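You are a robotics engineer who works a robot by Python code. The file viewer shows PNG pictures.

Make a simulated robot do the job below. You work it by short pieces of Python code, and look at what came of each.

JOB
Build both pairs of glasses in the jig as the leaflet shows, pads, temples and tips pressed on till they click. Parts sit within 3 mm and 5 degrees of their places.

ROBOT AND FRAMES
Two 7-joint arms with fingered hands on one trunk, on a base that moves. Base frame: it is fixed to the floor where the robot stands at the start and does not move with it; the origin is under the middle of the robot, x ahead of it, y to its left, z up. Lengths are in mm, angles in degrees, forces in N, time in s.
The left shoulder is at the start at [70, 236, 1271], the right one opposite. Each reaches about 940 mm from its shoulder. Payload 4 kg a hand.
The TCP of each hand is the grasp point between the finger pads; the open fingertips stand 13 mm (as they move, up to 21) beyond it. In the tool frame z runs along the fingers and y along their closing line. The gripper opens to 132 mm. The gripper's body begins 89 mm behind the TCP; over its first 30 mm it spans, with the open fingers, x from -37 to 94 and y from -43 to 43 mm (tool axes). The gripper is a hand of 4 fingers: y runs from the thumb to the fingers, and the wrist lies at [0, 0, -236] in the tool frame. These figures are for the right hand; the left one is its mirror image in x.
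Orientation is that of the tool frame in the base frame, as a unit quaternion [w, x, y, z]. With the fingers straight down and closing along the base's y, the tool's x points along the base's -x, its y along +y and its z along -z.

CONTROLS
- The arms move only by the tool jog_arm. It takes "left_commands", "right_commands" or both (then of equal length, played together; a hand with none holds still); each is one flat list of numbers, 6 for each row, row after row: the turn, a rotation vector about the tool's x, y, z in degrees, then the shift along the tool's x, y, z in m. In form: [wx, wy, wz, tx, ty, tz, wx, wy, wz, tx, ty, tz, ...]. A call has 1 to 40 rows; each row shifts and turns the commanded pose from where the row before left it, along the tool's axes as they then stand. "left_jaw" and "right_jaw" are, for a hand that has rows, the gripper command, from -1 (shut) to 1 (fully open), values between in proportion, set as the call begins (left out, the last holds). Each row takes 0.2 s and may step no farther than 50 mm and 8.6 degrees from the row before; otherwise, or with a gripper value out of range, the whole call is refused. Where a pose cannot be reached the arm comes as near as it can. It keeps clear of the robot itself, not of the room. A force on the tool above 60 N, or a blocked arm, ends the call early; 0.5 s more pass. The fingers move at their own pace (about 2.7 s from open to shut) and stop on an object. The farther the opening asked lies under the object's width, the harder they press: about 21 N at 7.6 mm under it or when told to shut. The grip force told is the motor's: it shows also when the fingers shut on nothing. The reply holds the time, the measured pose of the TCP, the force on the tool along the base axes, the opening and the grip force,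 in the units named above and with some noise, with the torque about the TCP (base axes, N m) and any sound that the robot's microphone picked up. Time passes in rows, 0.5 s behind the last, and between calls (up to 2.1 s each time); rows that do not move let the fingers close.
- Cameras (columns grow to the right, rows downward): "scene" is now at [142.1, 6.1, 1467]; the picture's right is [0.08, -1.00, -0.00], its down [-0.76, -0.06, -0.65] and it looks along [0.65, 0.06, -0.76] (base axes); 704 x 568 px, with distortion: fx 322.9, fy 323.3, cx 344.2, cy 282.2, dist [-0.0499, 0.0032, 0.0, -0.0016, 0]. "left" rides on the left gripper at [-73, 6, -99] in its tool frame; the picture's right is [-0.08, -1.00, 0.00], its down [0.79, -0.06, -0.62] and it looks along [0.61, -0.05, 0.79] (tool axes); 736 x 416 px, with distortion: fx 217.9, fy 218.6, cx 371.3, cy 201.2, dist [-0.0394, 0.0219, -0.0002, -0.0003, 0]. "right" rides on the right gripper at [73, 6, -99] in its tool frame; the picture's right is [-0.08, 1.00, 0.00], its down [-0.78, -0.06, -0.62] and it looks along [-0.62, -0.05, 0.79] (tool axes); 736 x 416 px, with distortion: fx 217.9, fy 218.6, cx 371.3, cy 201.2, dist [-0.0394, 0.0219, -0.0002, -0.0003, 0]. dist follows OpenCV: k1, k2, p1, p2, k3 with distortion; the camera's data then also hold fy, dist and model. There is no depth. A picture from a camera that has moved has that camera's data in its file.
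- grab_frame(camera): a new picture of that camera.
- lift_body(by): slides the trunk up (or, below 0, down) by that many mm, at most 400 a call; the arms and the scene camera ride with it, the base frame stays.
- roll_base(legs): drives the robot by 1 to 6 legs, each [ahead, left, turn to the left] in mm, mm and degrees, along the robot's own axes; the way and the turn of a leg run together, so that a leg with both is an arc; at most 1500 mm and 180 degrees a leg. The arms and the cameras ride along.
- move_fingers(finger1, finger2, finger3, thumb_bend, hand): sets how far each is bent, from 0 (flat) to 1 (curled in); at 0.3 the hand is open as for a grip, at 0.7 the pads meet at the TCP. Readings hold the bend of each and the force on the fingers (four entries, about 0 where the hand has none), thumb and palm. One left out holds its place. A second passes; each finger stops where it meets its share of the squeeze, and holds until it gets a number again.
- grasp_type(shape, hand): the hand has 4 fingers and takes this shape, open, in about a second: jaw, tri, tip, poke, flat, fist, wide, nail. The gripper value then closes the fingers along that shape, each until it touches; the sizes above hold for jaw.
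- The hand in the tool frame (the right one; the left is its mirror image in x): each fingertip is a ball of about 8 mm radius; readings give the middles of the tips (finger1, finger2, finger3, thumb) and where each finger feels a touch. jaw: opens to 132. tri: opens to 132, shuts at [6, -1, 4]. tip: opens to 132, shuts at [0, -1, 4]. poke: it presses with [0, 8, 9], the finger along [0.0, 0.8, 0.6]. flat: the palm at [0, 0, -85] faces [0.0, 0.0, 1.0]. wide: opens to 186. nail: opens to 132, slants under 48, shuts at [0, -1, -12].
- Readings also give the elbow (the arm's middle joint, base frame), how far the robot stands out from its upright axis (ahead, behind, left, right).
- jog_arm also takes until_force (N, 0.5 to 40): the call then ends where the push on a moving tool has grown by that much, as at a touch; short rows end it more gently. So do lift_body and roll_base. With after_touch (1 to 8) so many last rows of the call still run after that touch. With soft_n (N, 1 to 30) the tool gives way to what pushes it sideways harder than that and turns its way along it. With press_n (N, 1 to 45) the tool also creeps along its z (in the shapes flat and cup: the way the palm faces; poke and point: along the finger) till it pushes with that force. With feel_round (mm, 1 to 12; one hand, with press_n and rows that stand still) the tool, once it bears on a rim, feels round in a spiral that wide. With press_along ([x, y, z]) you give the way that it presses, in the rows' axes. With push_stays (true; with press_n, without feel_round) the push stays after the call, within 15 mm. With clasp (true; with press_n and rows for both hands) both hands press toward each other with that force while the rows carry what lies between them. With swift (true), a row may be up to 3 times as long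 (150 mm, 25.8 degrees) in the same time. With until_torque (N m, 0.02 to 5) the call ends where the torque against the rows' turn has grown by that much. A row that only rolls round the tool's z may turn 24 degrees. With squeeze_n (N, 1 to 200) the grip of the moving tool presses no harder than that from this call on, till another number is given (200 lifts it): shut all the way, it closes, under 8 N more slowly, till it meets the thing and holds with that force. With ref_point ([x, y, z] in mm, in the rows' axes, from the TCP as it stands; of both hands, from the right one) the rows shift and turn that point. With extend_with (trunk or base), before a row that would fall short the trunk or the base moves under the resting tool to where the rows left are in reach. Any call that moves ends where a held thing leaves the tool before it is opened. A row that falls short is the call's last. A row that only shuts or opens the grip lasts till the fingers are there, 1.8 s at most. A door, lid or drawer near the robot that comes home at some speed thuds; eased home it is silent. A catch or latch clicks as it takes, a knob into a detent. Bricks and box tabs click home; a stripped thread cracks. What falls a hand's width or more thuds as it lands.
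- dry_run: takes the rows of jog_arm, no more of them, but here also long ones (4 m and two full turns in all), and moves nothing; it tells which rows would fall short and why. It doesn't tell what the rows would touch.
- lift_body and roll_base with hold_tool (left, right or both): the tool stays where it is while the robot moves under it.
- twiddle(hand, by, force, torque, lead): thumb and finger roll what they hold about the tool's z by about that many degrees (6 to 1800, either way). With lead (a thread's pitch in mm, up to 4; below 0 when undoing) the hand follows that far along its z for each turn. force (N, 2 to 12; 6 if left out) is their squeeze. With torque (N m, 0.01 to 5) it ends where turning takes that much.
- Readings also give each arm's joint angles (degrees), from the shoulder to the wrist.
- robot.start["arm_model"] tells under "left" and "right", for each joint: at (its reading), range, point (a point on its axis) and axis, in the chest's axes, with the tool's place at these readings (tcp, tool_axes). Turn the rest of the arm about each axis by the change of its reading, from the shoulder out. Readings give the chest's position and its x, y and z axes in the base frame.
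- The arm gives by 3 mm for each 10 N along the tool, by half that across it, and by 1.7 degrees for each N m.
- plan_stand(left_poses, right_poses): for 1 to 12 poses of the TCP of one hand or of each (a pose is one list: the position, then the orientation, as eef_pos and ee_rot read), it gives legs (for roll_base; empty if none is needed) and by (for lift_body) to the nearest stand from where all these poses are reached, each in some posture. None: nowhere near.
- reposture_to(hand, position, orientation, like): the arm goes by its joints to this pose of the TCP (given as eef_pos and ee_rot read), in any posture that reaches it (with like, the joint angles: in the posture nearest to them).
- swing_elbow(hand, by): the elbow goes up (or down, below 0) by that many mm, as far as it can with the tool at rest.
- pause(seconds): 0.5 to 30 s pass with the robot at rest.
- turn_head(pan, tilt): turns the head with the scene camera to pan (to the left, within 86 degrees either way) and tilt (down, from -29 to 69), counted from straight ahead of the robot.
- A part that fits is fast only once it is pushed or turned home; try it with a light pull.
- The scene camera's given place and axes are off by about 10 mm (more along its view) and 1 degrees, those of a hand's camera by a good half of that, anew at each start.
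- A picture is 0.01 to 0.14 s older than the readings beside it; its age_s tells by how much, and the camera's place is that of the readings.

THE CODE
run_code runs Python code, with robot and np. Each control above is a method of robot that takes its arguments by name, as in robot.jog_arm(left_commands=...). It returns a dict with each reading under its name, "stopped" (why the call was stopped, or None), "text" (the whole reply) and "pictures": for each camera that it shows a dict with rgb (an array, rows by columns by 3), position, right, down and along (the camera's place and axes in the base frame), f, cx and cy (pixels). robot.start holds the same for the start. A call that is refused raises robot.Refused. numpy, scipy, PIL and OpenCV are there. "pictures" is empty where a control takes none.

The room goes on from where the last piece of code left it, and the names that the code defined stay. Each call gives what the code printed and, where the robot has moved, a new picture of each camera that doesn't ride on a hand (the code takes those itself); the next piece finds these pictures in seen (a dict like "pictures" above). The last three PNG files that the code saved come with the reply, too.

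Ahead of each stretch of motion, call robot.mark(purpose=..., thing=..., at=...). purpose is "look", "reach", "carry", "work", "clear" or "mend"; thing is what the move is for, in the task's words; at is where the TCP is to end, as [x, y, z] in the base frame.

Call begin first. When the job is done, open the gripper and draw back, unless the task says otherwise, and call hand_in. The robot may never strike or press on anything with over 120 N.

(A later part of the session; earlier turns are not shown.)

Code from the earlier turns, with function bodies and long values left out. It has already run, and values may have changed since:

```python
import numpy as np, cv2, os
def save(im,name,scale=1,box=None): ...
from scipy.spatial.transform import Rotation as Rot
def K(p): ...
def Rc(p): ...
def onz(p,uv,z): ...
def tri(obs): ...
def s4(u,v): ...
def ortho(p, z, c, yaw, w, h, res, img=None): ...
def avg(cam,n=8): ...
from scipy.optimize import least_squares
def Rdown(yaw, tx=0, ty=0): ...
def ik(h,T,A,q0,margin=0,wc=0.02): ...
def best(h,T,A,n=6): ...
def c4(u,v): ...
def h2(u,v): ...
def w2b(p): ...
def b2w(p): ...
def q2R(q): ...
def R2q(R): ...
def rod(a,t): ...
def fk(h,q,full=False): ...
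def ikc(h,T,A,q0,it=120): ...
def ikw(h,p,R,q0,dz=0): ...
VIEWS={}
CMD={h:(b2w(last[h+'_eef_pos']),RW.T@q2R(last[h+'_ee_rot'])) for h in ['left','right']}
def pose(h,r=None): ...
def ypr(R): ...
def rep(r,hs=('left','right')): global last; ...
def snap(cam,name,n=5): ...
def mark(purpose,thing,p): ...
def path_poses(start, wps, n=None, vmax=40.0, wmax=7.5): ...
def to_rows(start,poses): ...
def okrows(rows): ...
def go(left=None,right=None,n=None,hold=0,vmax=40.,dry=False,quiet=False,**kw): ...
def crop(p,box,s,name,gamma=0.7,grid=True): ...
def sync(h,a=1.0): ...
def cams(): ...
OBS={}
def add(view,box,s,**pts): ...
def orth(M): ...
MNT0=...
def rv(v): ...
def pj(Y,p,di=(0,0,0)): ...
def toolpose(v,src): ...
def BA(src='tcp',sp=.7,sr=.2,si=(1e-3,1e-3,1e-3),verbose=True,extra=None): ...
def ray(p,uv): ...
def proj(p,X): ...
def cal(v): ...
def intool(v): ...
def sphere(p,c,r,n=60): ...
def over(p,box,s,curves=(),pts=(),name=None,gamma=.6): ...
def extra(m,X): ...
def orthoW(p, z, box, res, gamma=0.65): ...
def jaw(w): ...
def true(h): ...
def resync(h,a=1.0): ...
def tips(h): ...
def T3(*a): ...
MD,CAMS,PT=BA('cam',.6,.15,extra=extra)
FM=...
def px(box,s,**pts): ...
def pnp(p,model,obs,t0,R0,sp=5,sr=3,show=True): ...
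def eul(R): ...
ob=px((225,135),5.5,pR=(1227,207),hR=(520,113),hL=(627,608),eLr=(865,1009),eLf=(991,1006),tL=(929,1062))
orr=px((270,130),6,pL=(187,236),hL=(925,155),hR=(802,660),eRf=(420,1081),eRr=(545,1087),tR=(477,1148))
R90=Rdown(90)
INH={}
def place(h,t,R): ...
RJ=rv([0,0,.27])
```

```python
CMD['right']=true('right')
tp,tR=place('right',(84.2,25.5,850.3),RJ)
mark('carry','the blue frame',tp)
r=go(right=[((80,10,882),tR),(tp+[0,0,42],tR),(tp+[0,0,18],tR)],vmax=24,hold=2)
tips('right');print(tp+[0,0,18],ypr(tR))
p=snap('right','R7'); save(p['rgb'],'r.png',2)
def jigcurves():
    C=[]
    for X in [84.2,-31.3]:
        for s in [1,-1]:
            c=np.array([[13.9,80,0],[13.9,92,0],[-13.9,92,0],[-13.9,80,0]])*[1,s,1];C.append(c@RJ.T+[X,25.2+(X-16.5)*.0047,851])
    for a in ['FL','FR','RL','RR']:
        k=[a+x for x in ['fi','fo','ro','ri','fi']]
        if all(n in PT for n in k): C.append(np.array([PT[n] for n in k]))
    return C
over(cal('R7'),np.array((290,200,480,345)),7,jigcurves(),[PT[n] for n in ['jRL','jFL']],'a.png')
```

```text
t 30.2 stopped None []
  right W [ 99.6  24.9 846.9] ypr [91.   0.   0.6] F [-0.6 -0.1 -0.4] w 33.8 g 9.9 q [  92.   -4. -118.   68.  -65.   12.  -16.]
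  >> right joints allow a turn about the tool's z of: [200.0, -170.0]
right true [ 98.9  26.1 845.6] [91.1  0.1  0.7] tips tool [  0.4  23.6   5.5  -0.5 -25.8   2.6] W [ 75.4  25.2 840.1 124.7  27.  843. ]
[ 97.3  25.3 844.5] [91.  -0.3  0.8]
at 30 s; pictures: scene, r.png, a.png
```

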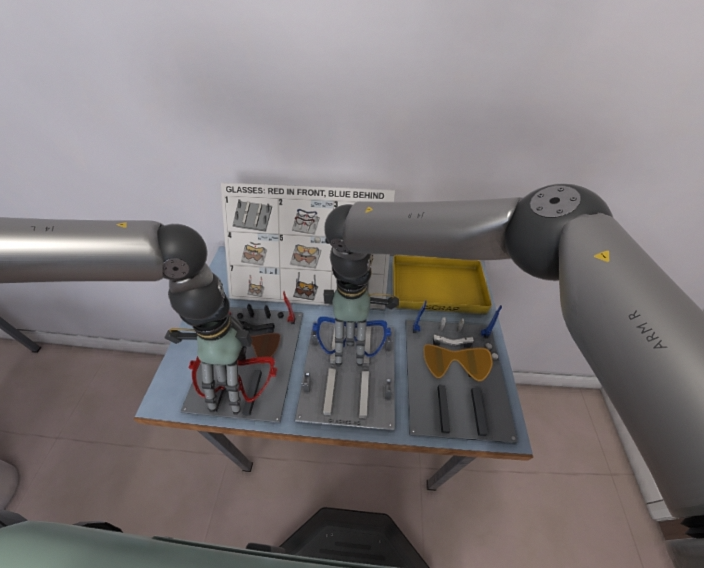

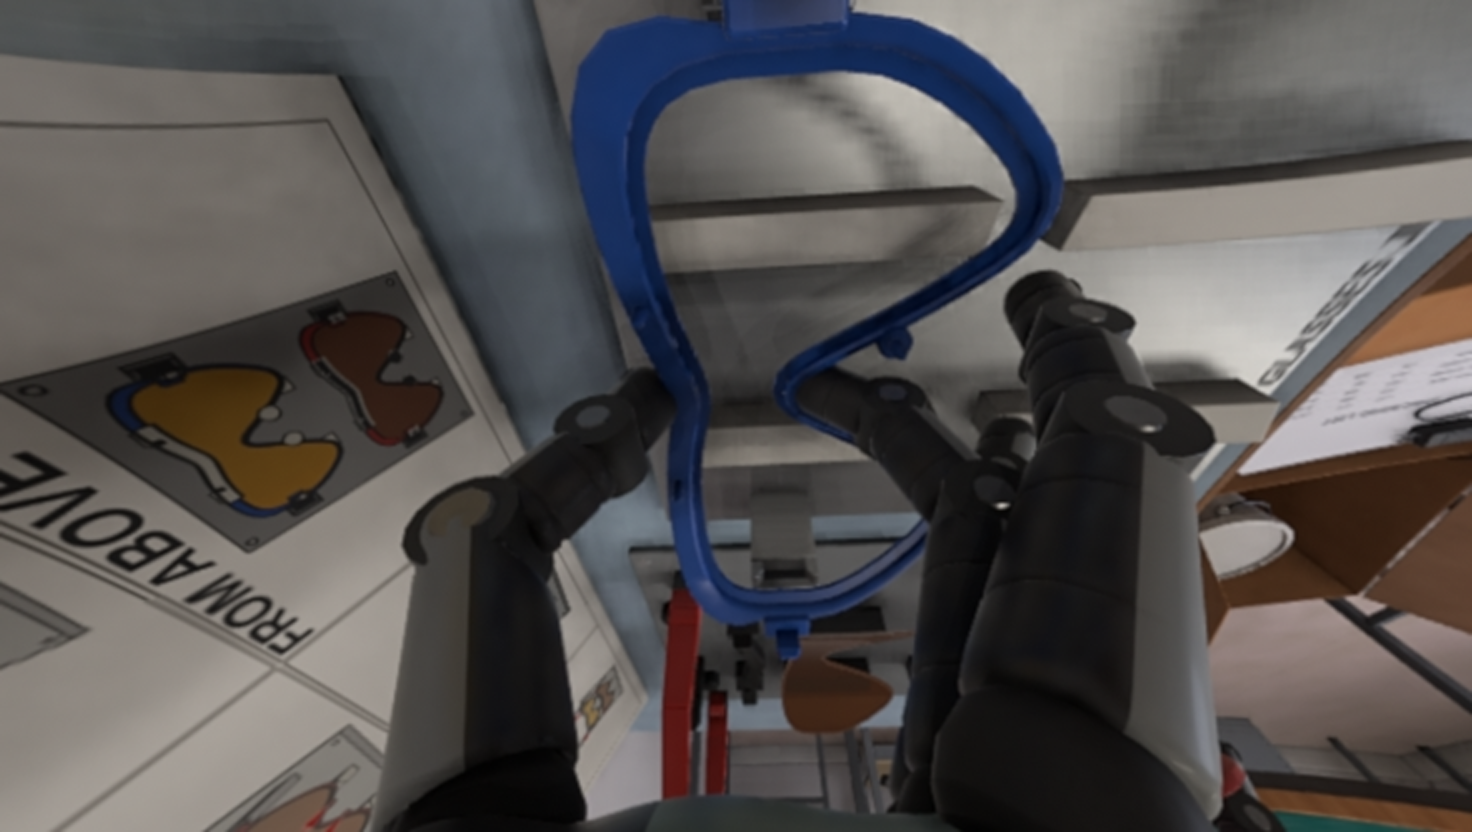

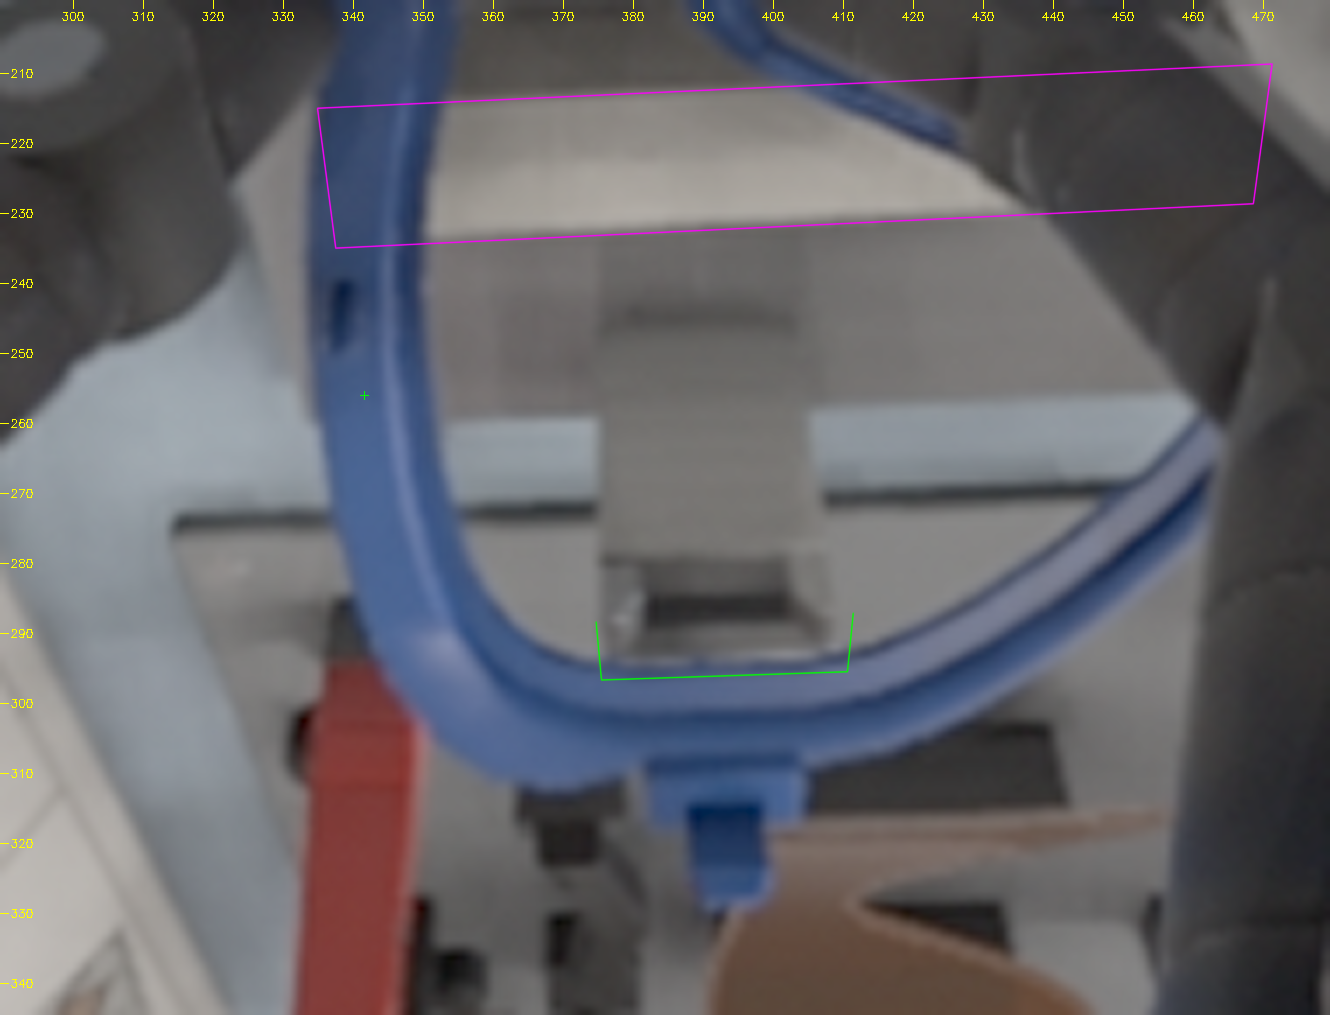

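```python
over(cal('R7'),np.array((335,0,455,40)),10,jigcurves(),[],'a.png')
over(cal('R7'),np.array((470,60,660,240)),7,jigcurves(),[PT[n] for n in ['RRfo','RRfi']],'b.png')
```

```text
at 30 s; pictures: a.png, b.png
```

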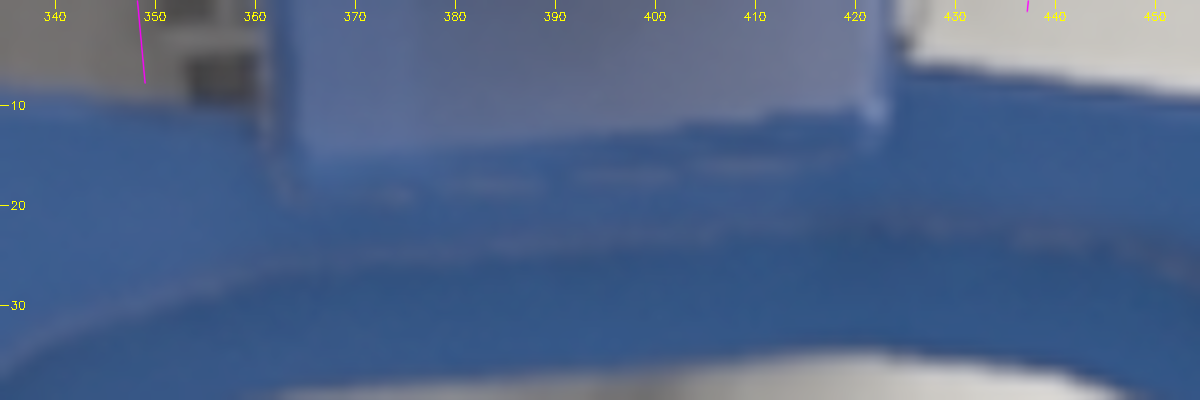

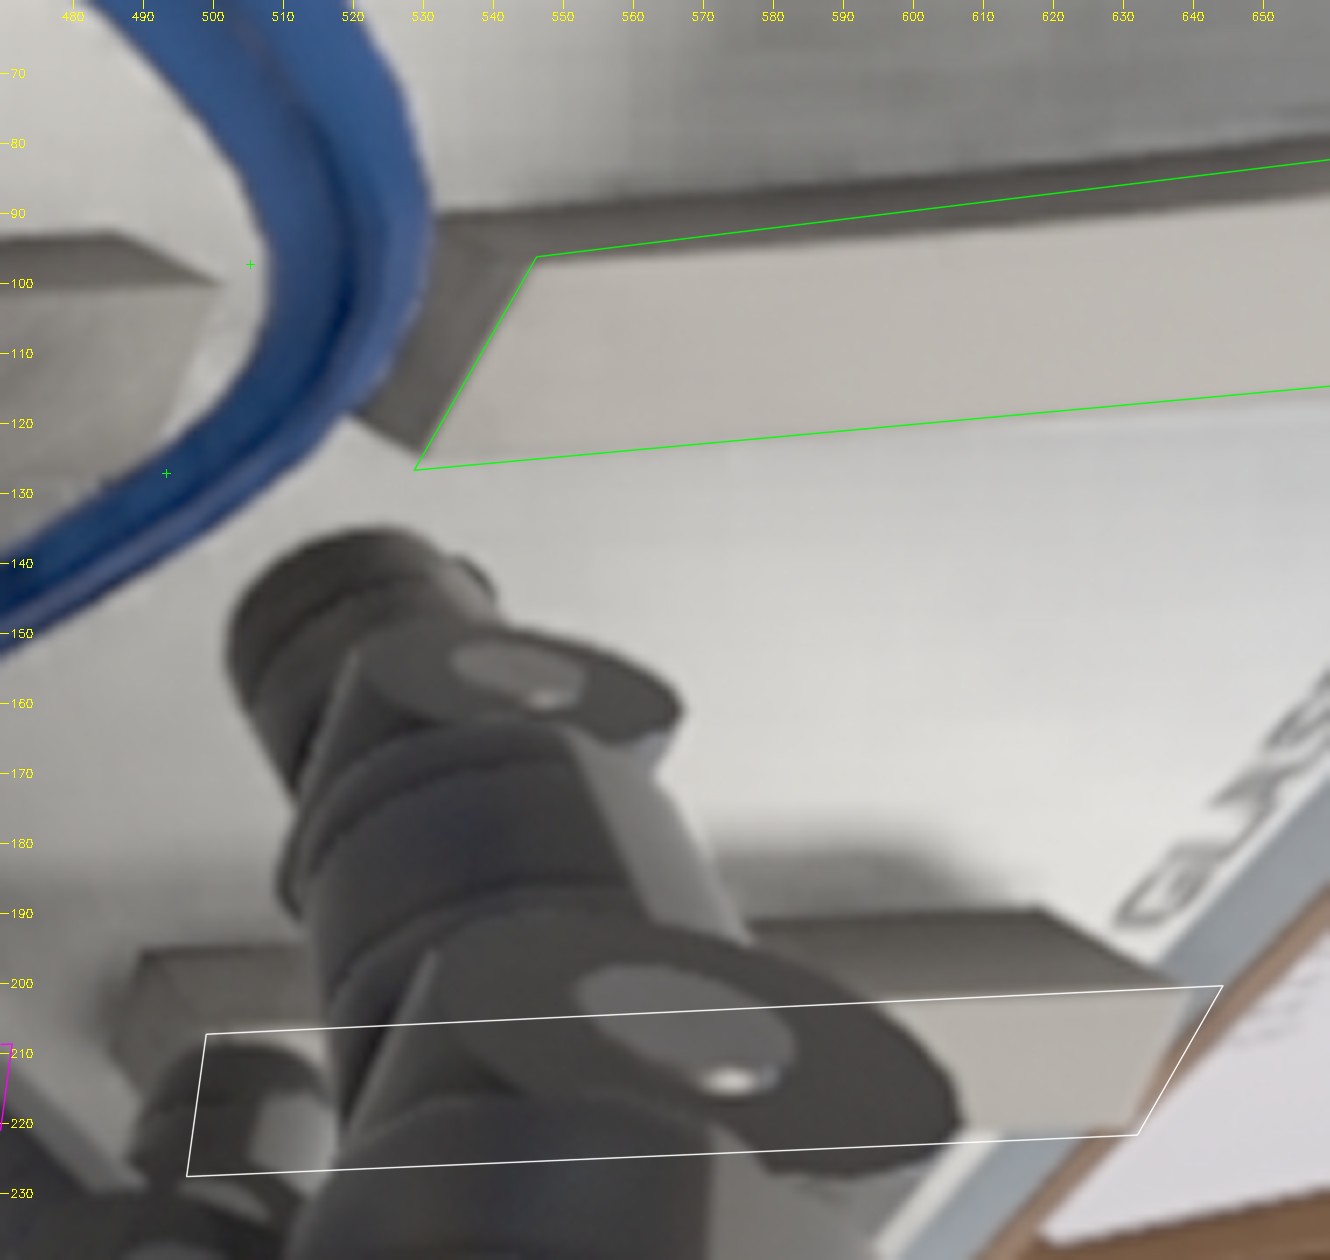

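```python
CMD['right']=true('right')
c=CMD['right'][0]
r=go(right=[(c+[-.9,-.7,-6],tR),(c+[-.9,-.7,-22],tR)],n=8,until_force=3)
tips('right');print(r['right_finger forces'])
p=snap('right','R8'); save(p['rgb'],'r.png',2)
```

```text
t 32.5 stopped stopped in row 8 (right hand): the force on the tool changed by as much as was asked; the commanded pose now lies on the row's line, as far along as the tool got []
  right W [ 96.8  25.6 827.6] ypr [90.6 -0.5  0.8] F [-0.1 -0.   1.2] w 33.8 g 10.3 q [  90.   -5. -119.   66.  -64.   12.  -17.]
  >> right joints allow a turn about the tool's z of: [200.0, -170.0]
  >> stopped in row 8 (right hand): the force on the tool changed by as much as was asked; the commanded pose now lies on the row's line, as far along as the tool got
right true [ 97.8  24.3 826.5] [90.5 -0.5  0.8] tips tool [  0.4  23.6   5.5  -0.5 -25.8   2.6] W [ 74.2  23.6 821.2 123.6  25.  823.6]
[0.1, 9.5, 0.1, 0.1, 8.8, 0.0]
at 32 s; pictures: scene, r.png
```

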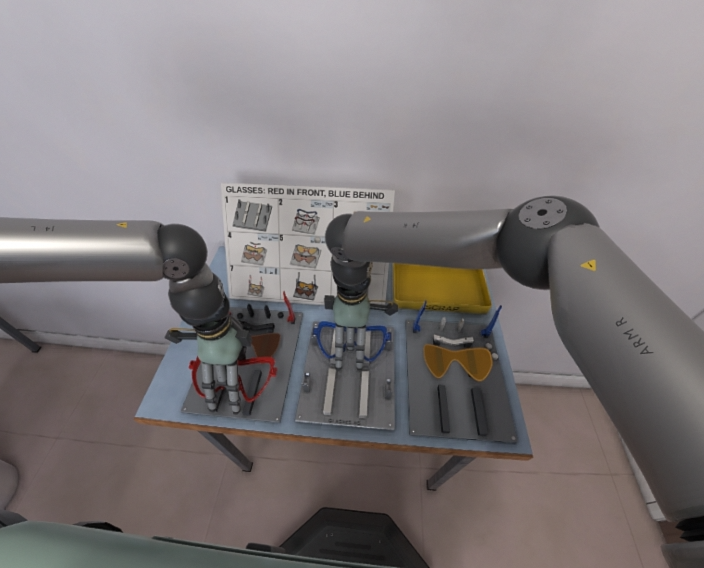

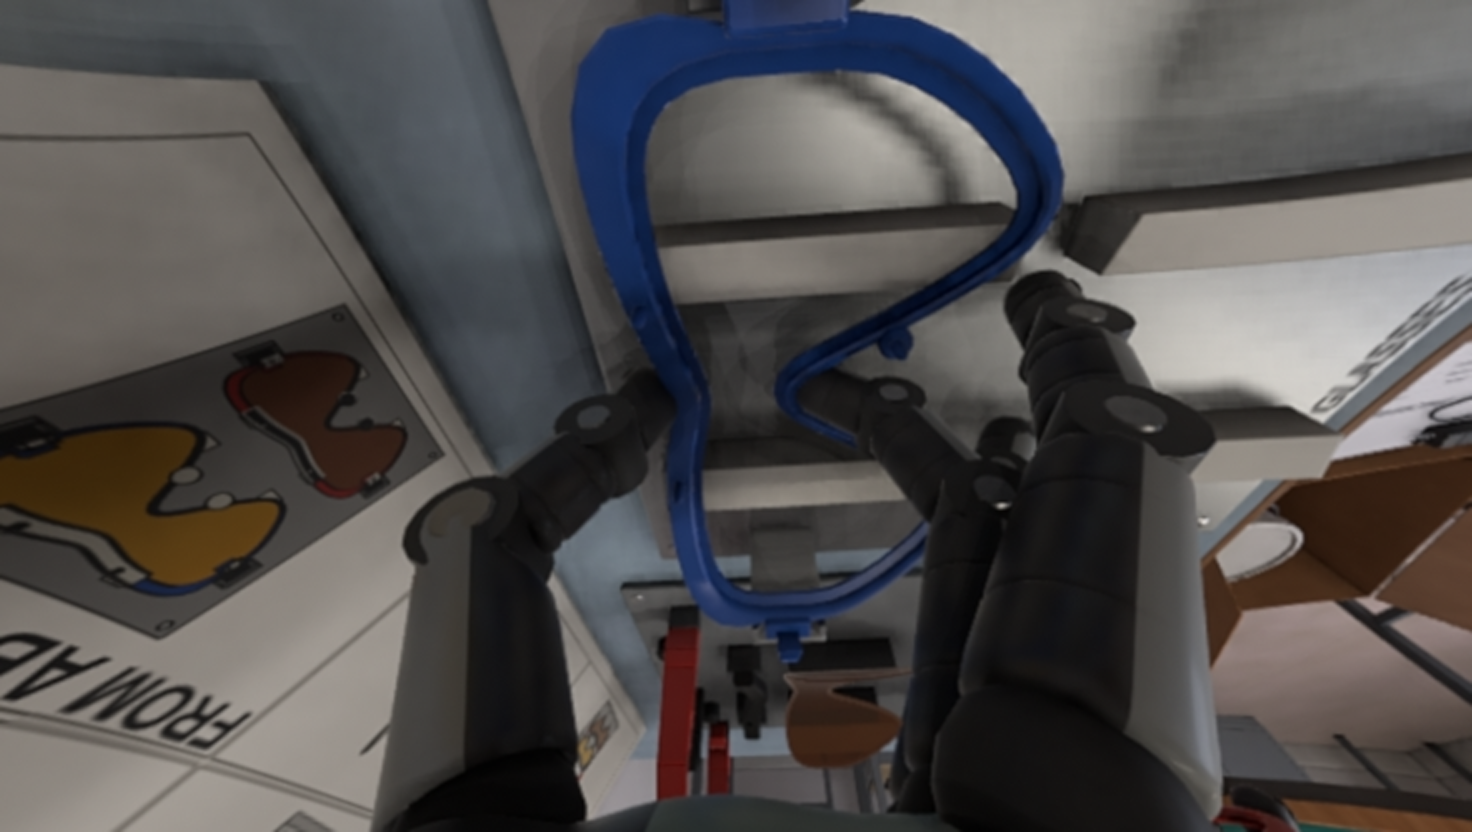

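```python
crop(VIEWS['R8'],(350,275,440,345),10,'a.png',0.6)
def surf(yc,z0,R=145): return lambda X,Y: z0+(Y-yc)**2/(2*R)
save(np.vstack([np.hstack([orthoW(cal(v),surf(-214,z0),(-15,105,-300,-130),.35) for v in ['R0','R1','R3']]) for z0 in [812,816]]),'b.png')
save(np.vstack([np.hstack([orthoW(cal(v),surf(264,z0),(-15,105,180,350),.35) for v in ['L0','L2b','L3']]) for z0 in [812,816]]),'c.png')
```

```text
at 32 s; pictures: a.png, b.png, c.png
```

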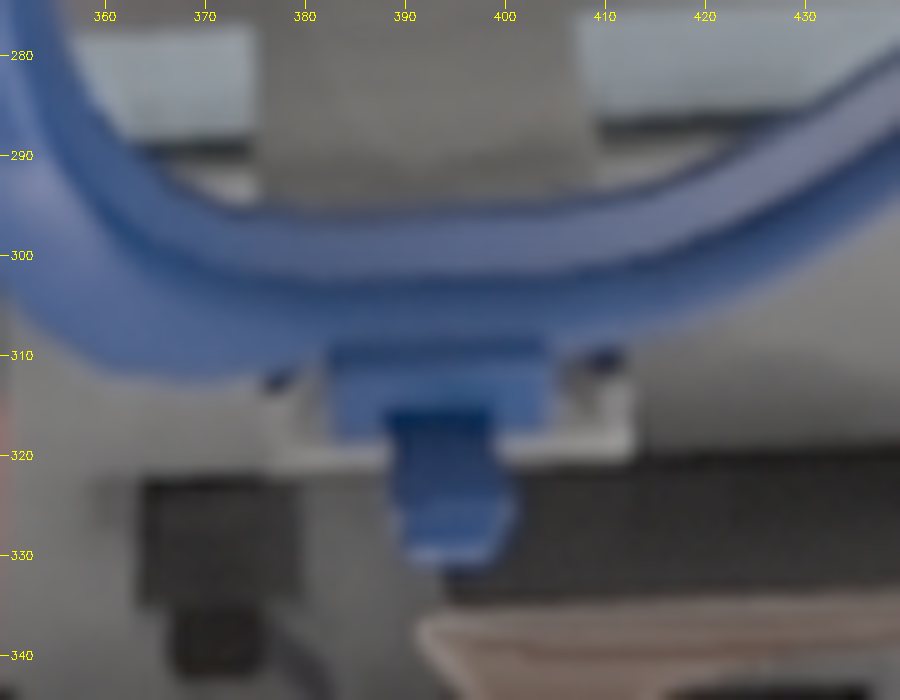

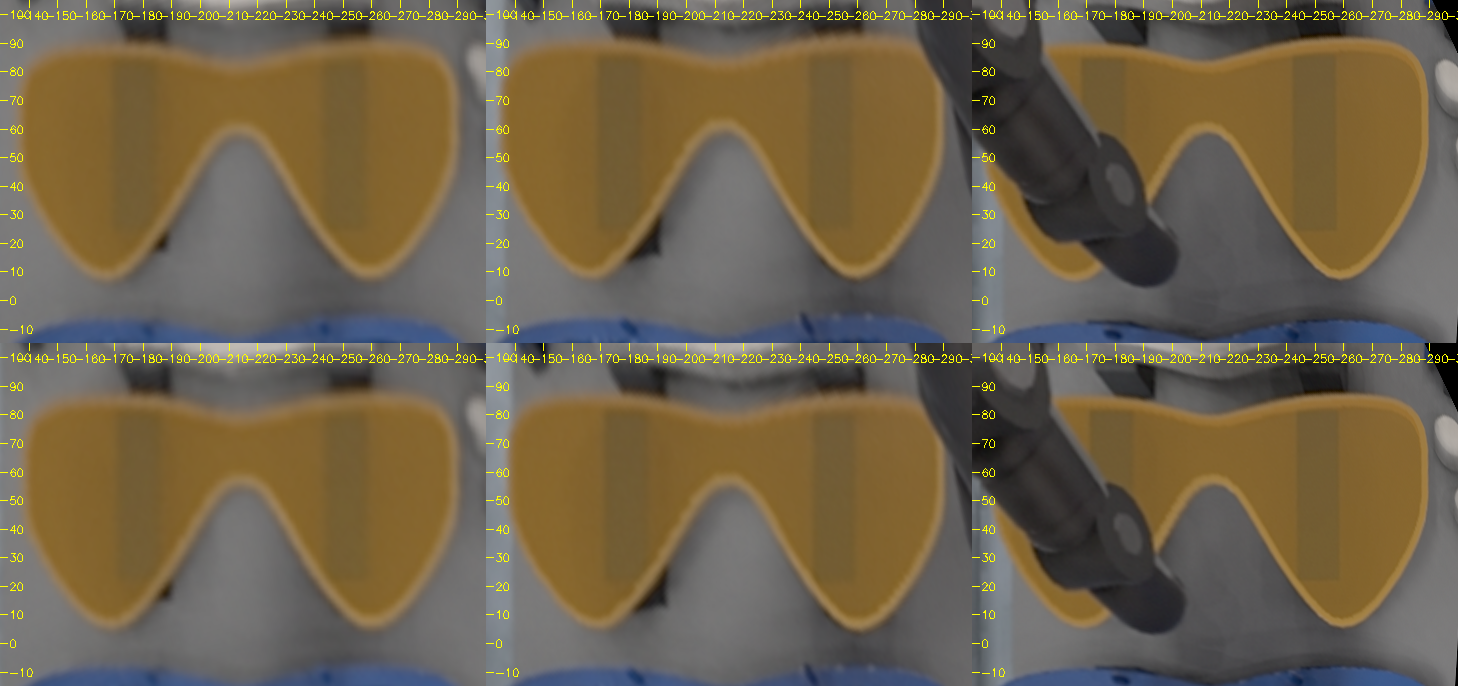

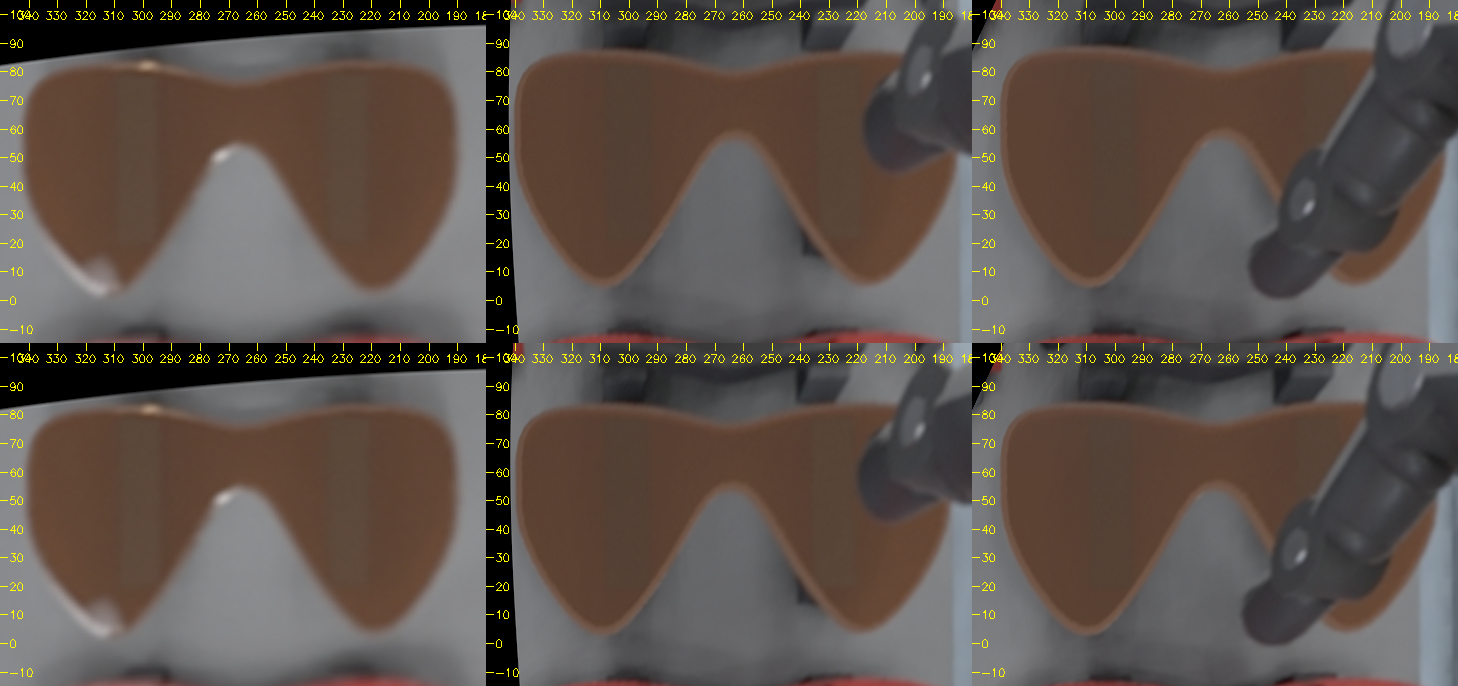

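```python
save(np.vstack([np.hstack([orthoW(cal(v),surf(-214,z0),(65,150,-275,-155),.25) for v in ['R1','R3','R4']]) for z0 in [819,823]]),'b.png')
crop(VIEWS['R4'],(0,110,260,310),5.5,'a.png',0.6)
crop(VIEWS['L3'],(480,70,736,270),5.5,'c.png',0.45)
```

```text
at 32 s; pictures: b.png, a.png, c.png
```

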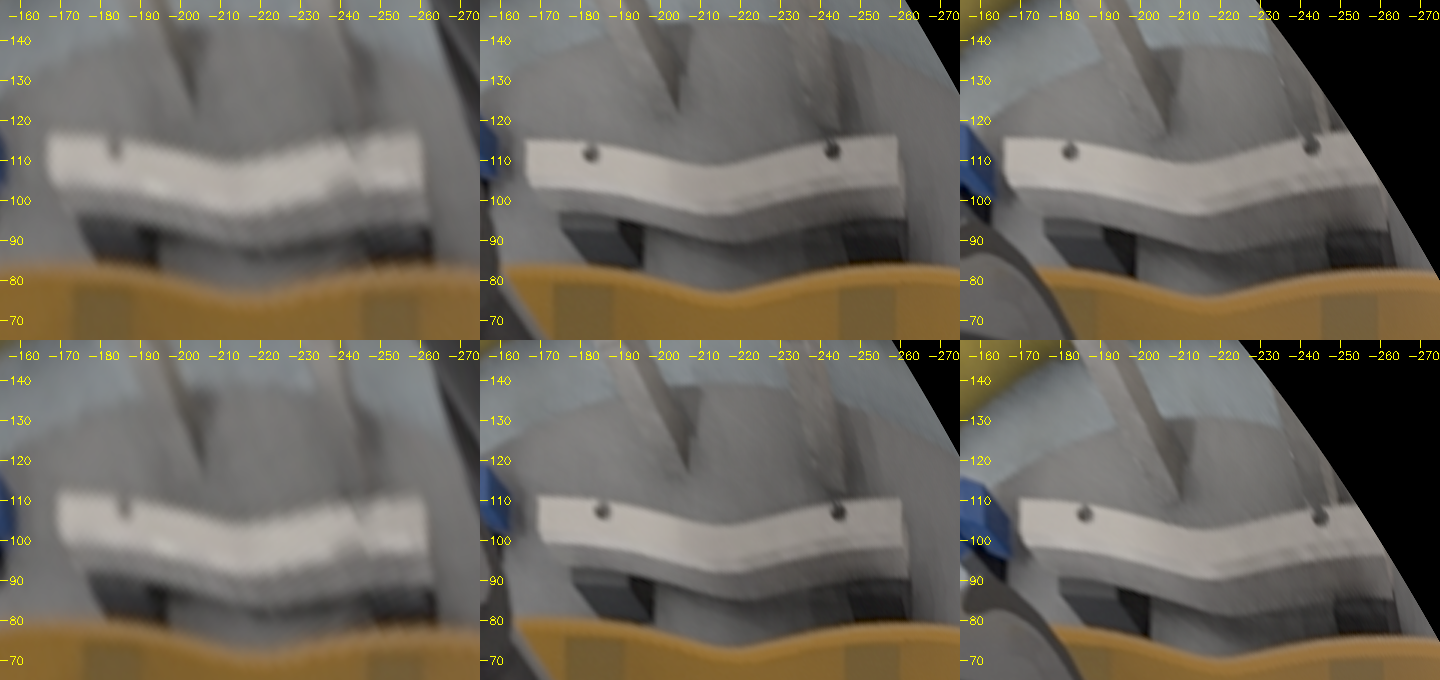

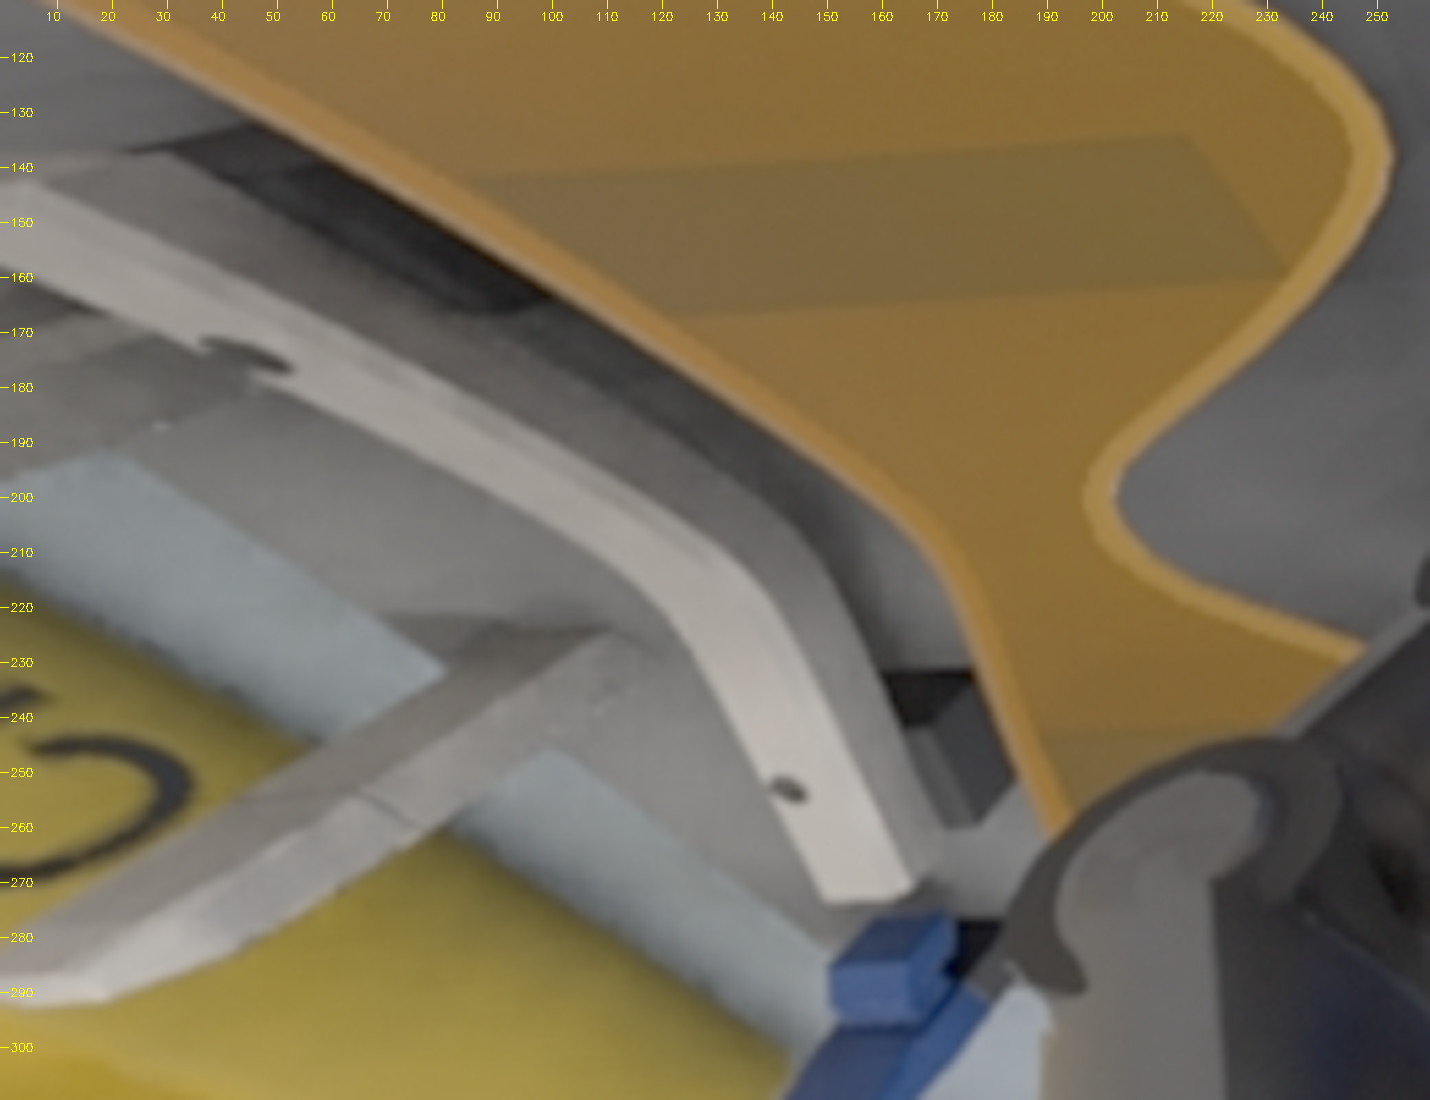

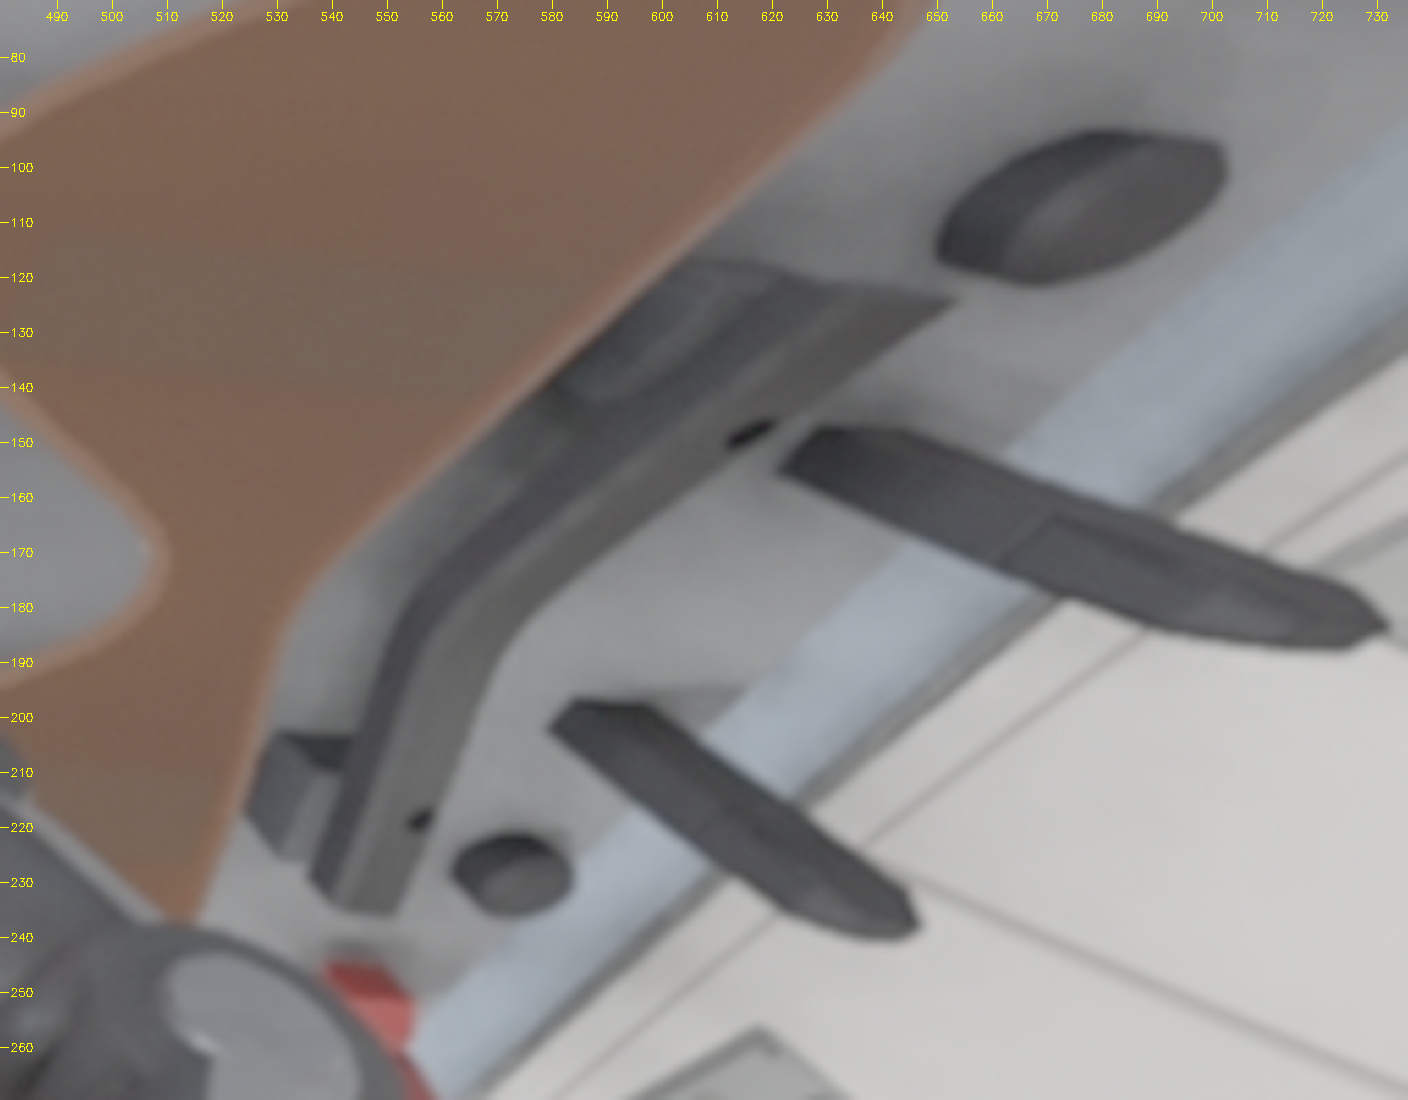

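```python
def onx(p,uv,x):
    d=ray(p,uv);return p['position']+d*(x-p['position'][0])/d[0]
for v,pts in [('R4',dict(tDIP=(548,422),tPIP=(428,525),fDIP=(936,395),fPIP=(1030,497))),('R5',dict(tDIP=(594,415),tPIP=(462,512),fDIP=(893,392),fPIP=(990,491))),('R2b',dict(tDIP=(448,427),tPIP=(428,526),fDIP=(1030,398)))]:
    print(v,VIEWS[v]['tips'][1],VIEWS[v]['tips'][3],{k:onx(intool(v),h2(*u),10.5) for k,u in pts.items()})
print('white tip L top',T3(('R0',(315+487/6-.5,55+1190/6-.5)),('R1',h2(603,598)),('R2b',h2(268,485)),('R3',h2(178,478))))
print('white tip R top',T3(('R0',(315+339/6-.5,55+1172/6-.5)),('R1',h2(538,576)),('R2b',h2(172,408))))
print('black tip L top',T3(('L2b',h2(1428,251)),('L3',h2(1461,366)),('L6',h2(1362,272))))
print('black tip R top',T3(('L2b',h2(1285,371)),('L3',h2(1289,473)),('L6',h2(1234,388)),('L4',h2(1428,562))))
print('white pads',T3(('R0',(315+116/6-.5,55+864/6-.5)),('R2b',h2(298,150))),T3(('R0',(315+141/6-.5,55+941/6-.5)),('R2b',h2(243,186))))
print('black bar holes',T3(('L2b',h2(1232,208)),('L3',h2(1232,298)),('L6',h2(1182,223))),T3(('L2b',h2(1125,355)),('L3',h2(1112,438)),('L6',h2(1082,371))))
```

```text
R4 [-0.5, 35.4, 4.4] [-0.3, -38.0, 4.4] {'tDIP': array([ 10.5, -42.5, -17.6]), 'tPIP': array([ 10.5, -55.5, -46.2]), 'fDIP': array([ 10.5,  48.5, -15.9]), 'fPIP': array([ 10.5,  54.4, -46.3])}
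R5 [0.4, 23.6, 5.5] [-0.5, -25.8, 2.6] {'tDIP': array([ 10.5, -31.8, -15.9]), 'tPIP': array([ 10.5, -50.2, -43.5]), 'fDIP': array([ 10.5,  39.1, -13.8]), 'fPIP': array([ 10.5,  48.2, -44.5])}
R2b [0.9, 74.2, 4.7] [-0.4, -75.1, 3.5] {'tDIP': array([ 10.5, -67.7, -17.3]), 'tPIP': array([ 10.5, -55.3, -46.5]), 'fDIP': array([ 10.5,  68.4, -19. ])}
white tip L top (array([ 149.7, -191.5,  847.3]), [array([0., 0.]), array([-0.6,  0.6]), array([ 0.3, -0.1]), array([ 2.4, -0.6])])
white tip R top (array([ 147.8, -236.5,  848.9]), [array([-0.2,  0.1]), array([0.2, 0.2]), array([ 0.6, -0.2])])
black tip L top (array([145.4, 289.1, 849.3]), [array([ 2.6, -0.5]), array([-2. ,  0.1]), array([-0.8,  0.2])])
black tip R top (array([146.2, 245.3, 848.3]), [array([ 1.2, -0.5]), array([-0. ,  0.1]), array([ 0.5, -0.1]), array([-3.2,  0. ])])
white pads (array([  75.6, -310.7,  814. ]), [array([-0.1,  0.1]), array([0.5, 0.2])]) (array([ 101.2, -301.5,  814.1]), [array([-0.,  0.]), array([0.2, 0.1])])
black bar holes (array([111.5, 294.1, 820.5]), [array([1.2, 0. ]), array([-0. , -0.4]), array([-1.1,  0.3])]) (array([113.4, 231.2, 819.1]), [array([-0. ,  0.6]), array([-0.2,  0.1]), array([ 0.1, -0.7])])
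at 32 s; pictures: none, as the robot has not moved
```

```python
CMD['right']=true('right');c=CMD['right'][0]
mark('clear','the blue frame',c+[-3,0,56])
r=robot.jog_arm(right_commands=[0]*18,right_jaw=jaw(46)); rep(r,['right']); tips('right')
r=go(right=(c+[-2,0,30],Rdown(90.3)),n=4,hold=2)
p=snap('right','R9'); save(p['rgb'],'r.png',2)
```

```text
t 34.4 stopped None []
  right W [ 95.5  24.9 826.5] ypr [90.6 -0.5  0.8] F [-0.2  0.5  0.4] w 46.0 g 0.1 q [  90.   -5. -119.   66.  -64.   12.  -17.]
  >> right joints allow a turn about the tool's z of: [200.0, -170.0]
right true [ 96.   27.2 827.5] [90.6 -0.5  0.8] tips tool [ -0.9  30.7   5.1   0.1 -31.6   3.1] W [ 65.3  27.7 822.7 127.6  27.4 824.1]
t 35.7 stopped None []
  right W [ 94.7  25.5 857.6] ypr [90.6 -0.1  0.3] F [-0.  -0.4  0. ] w 46.0 g 0.1 q [  93.   -3. -116.   70.  -66.   12.  -15.]
  >> right joints allow a turn about the tool's z of: [200.0, -180.0]
at 36 s; pictures: scene, r.png
```

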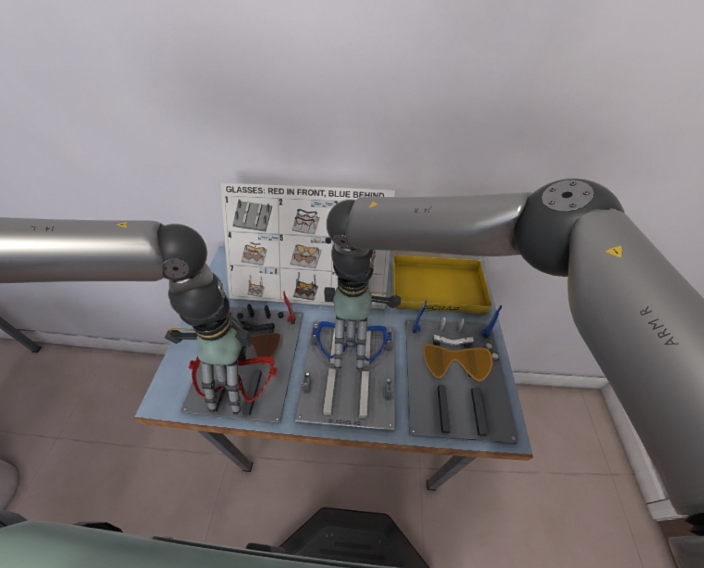

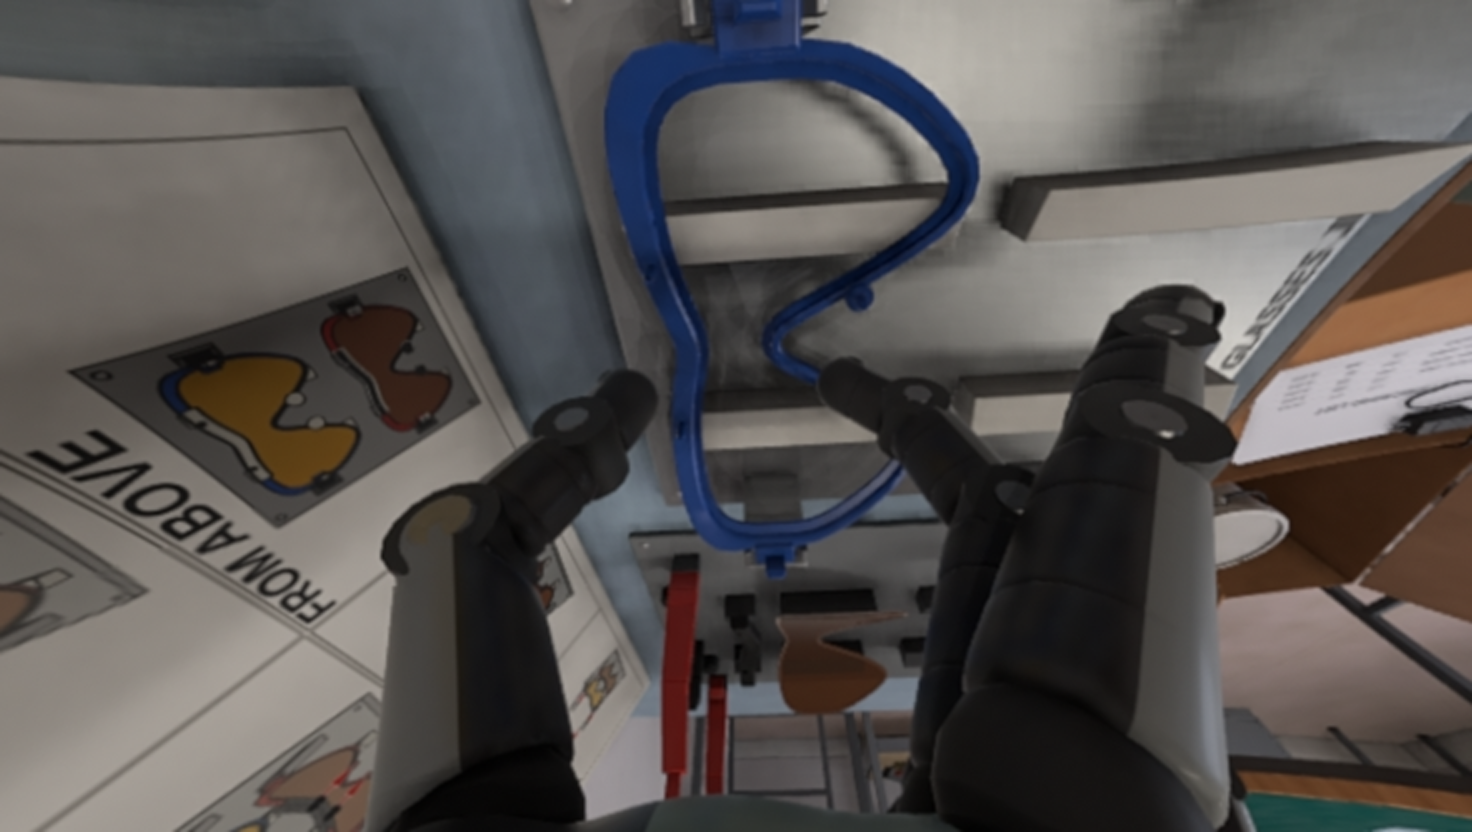

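```python
md,cams_,pt_=BA('cam',2.0,.12,extra=extra,verbose=False)
E=[]
for v in cams_:
    h=VIEWS[v]['cam'];c,Rr=cams_[v];t,R=toolpose(v,'cam')
    Rt=Rr.T@rv(md[h][3:6])@MNT0[h][1];tt=c-Rt@(MNT0[h][0]+md[h][:3])
    e1=t-tt;e2=VIEWS[v]['tcp'][0]-tt;E.append(np.r_[e1,e2]);print(v,'cam-err',e1,'tcp-err',e2)
E=np.array(E);print(E.std(0)*10, np.std((E[:,:3]+E[:,3:])/2,0)*10)
for v,p in VIEWS.items():
    if 'tcp' in p:
        t,R=toolpose(v,'cam');print(v,t-p['tcp'][0],R.T@(t-p['tcp'][0]),Rot.from_matrix(R@p['tcp'][1].T).as_rotvec(degrees=True)*10)
```

```text
L0 cam-err [-0.8 -0.8 -1.1] tcp-err [-0.3 -0.9  1. ]
L1 cam-err [ 0.1  0.8 -0.1] tcp-err [-2.  -0.2  0.1]
L2b cam-err [-0.5  0.3  0.8] tcp-err [ 1.3 -0.3  1.8]
L3 cam-err [-0.1 -0.4  0.2] tcp-err [ 1.  -1.6  0.3]
L4 cam-err [ 0.2 -0.1  0.2] tcp-err [ 1.  -1.5  0.5]
L6 cam-err [ 0.7 -0.  -1.1] tcp-err [-0.2 -0.9  1.1]
R0 cam-err [-1.2 -0.2  1.4] tcp-err [-0.4 -0.3  0.9]
R1 cam-err [-0.6  0.5 -0.1] tcp-err [ 1.3 -0.1  0.9]
R2b cam-err [ 0.1 -0.8 -0.7] tcp-err [ 0.5 -1.   0.6]
R3 cam-err [ 0.7 -0.2  0.4] tcp-err [ 0.8 -0.9  0.9]
R4 cam-err [0.6 0.5 0.9] tcp-err [-0.5 -0.4  1.9]
R6 cam-err [ 0.7  0.2 -0.6] tcp-err [-0.6 -1.1  1.1]
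[6.4 4.8 7.6 9.6 4.7 5. ] [5.4 4.2 5. ]
L0 [-0.5  0.1 -2.2] [0.5 0.1 2.2] [-1.3  0.3  1. ]
R0 [-0.8  0.1  0.5] [ 0.8  0.3 -0.5] [-0.2  0.3  0.6]
R1 [-1.9  0.6 -1. ] [0.9 1.8 1. ] [ 1.1  0.9 -0.6]
L1 [ 2.1  1.1 -0.2] [-2.3 -0.5  0.2] [0.1 0.5 1. ]
R1b [-1.9  0.6 -1. ] [0.9 1.8 1. ] [ 1.1  0.9 -0.6]
L1b [ 2.1  1.1 -0.2] [-2.3 -0.5  0.2] [0.1 0.5 1. ]
R2 [-0.3  0.2 -1.4] [-0.2  0.3  1.4] [ 0.6 -0.3  1.2]
L2 [-2.   0.7 -0.9] [-0.7  2.   0.9] [ 0.2 -0.3  1.2]
R2b [-0.3  0.2 -1.3] [-0.2  0.3  1.3] [ 0.2 -0.4  0.3]
L2b [-1.9  0.6 -1. ] [-0.6  1.9  0.9] [ 1.  -0.4 -0. ]
R3 [-0.1  0.7 -0.5] [-0.7  0.1  0.5] [ 1.8 -1.3 -0.3]
L3 [-1.1  1.2 -0.2] [-1.2  1.   0.2] [ 0.8 -0.8  0.5]
R4 [ 1.2  0.9 -1. ] [-0.9 -1.2  1. ] [ 0.9 -0.9 -1.4]
L4 [-0.8  1.4 -0.3] [-1.4  0.8  0.3] [ 0.2 -0.8 -0.6]
R5 [1.  1.4 0.3] [-1.4 -1.  -0.3] [ 1.4 -1.4  0.1]
L5 [-0.8  1.5 -0.3] [-1.5  0.7  0.3] [-1.  -0.6 -0.5]
R6 [ 1.3  1.3 -1.7] [-1.3 -1.3  1.7] [-2.   0.2  1.6]
L6 [ 0.9  0.8 -2.2] [-0.8 -0.9  2.2] [ 1.3 -1.8 -0.6]
R7 [-0.6  1.2 -1.3] [-1.2  0.6  1.3] [-1.3 -0.4  0.5]
R8 [ 1.  -1.3 -1.1] [ 1.3 -1.   1.1] [-0.1 -0.1 -0.7]
R9 [-0.3 -1.  -0.8] [1.  0.3 0.8] [ 1.   0.5 -0.4]
at 36 s; pictures: none, as the robot has not moved
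```

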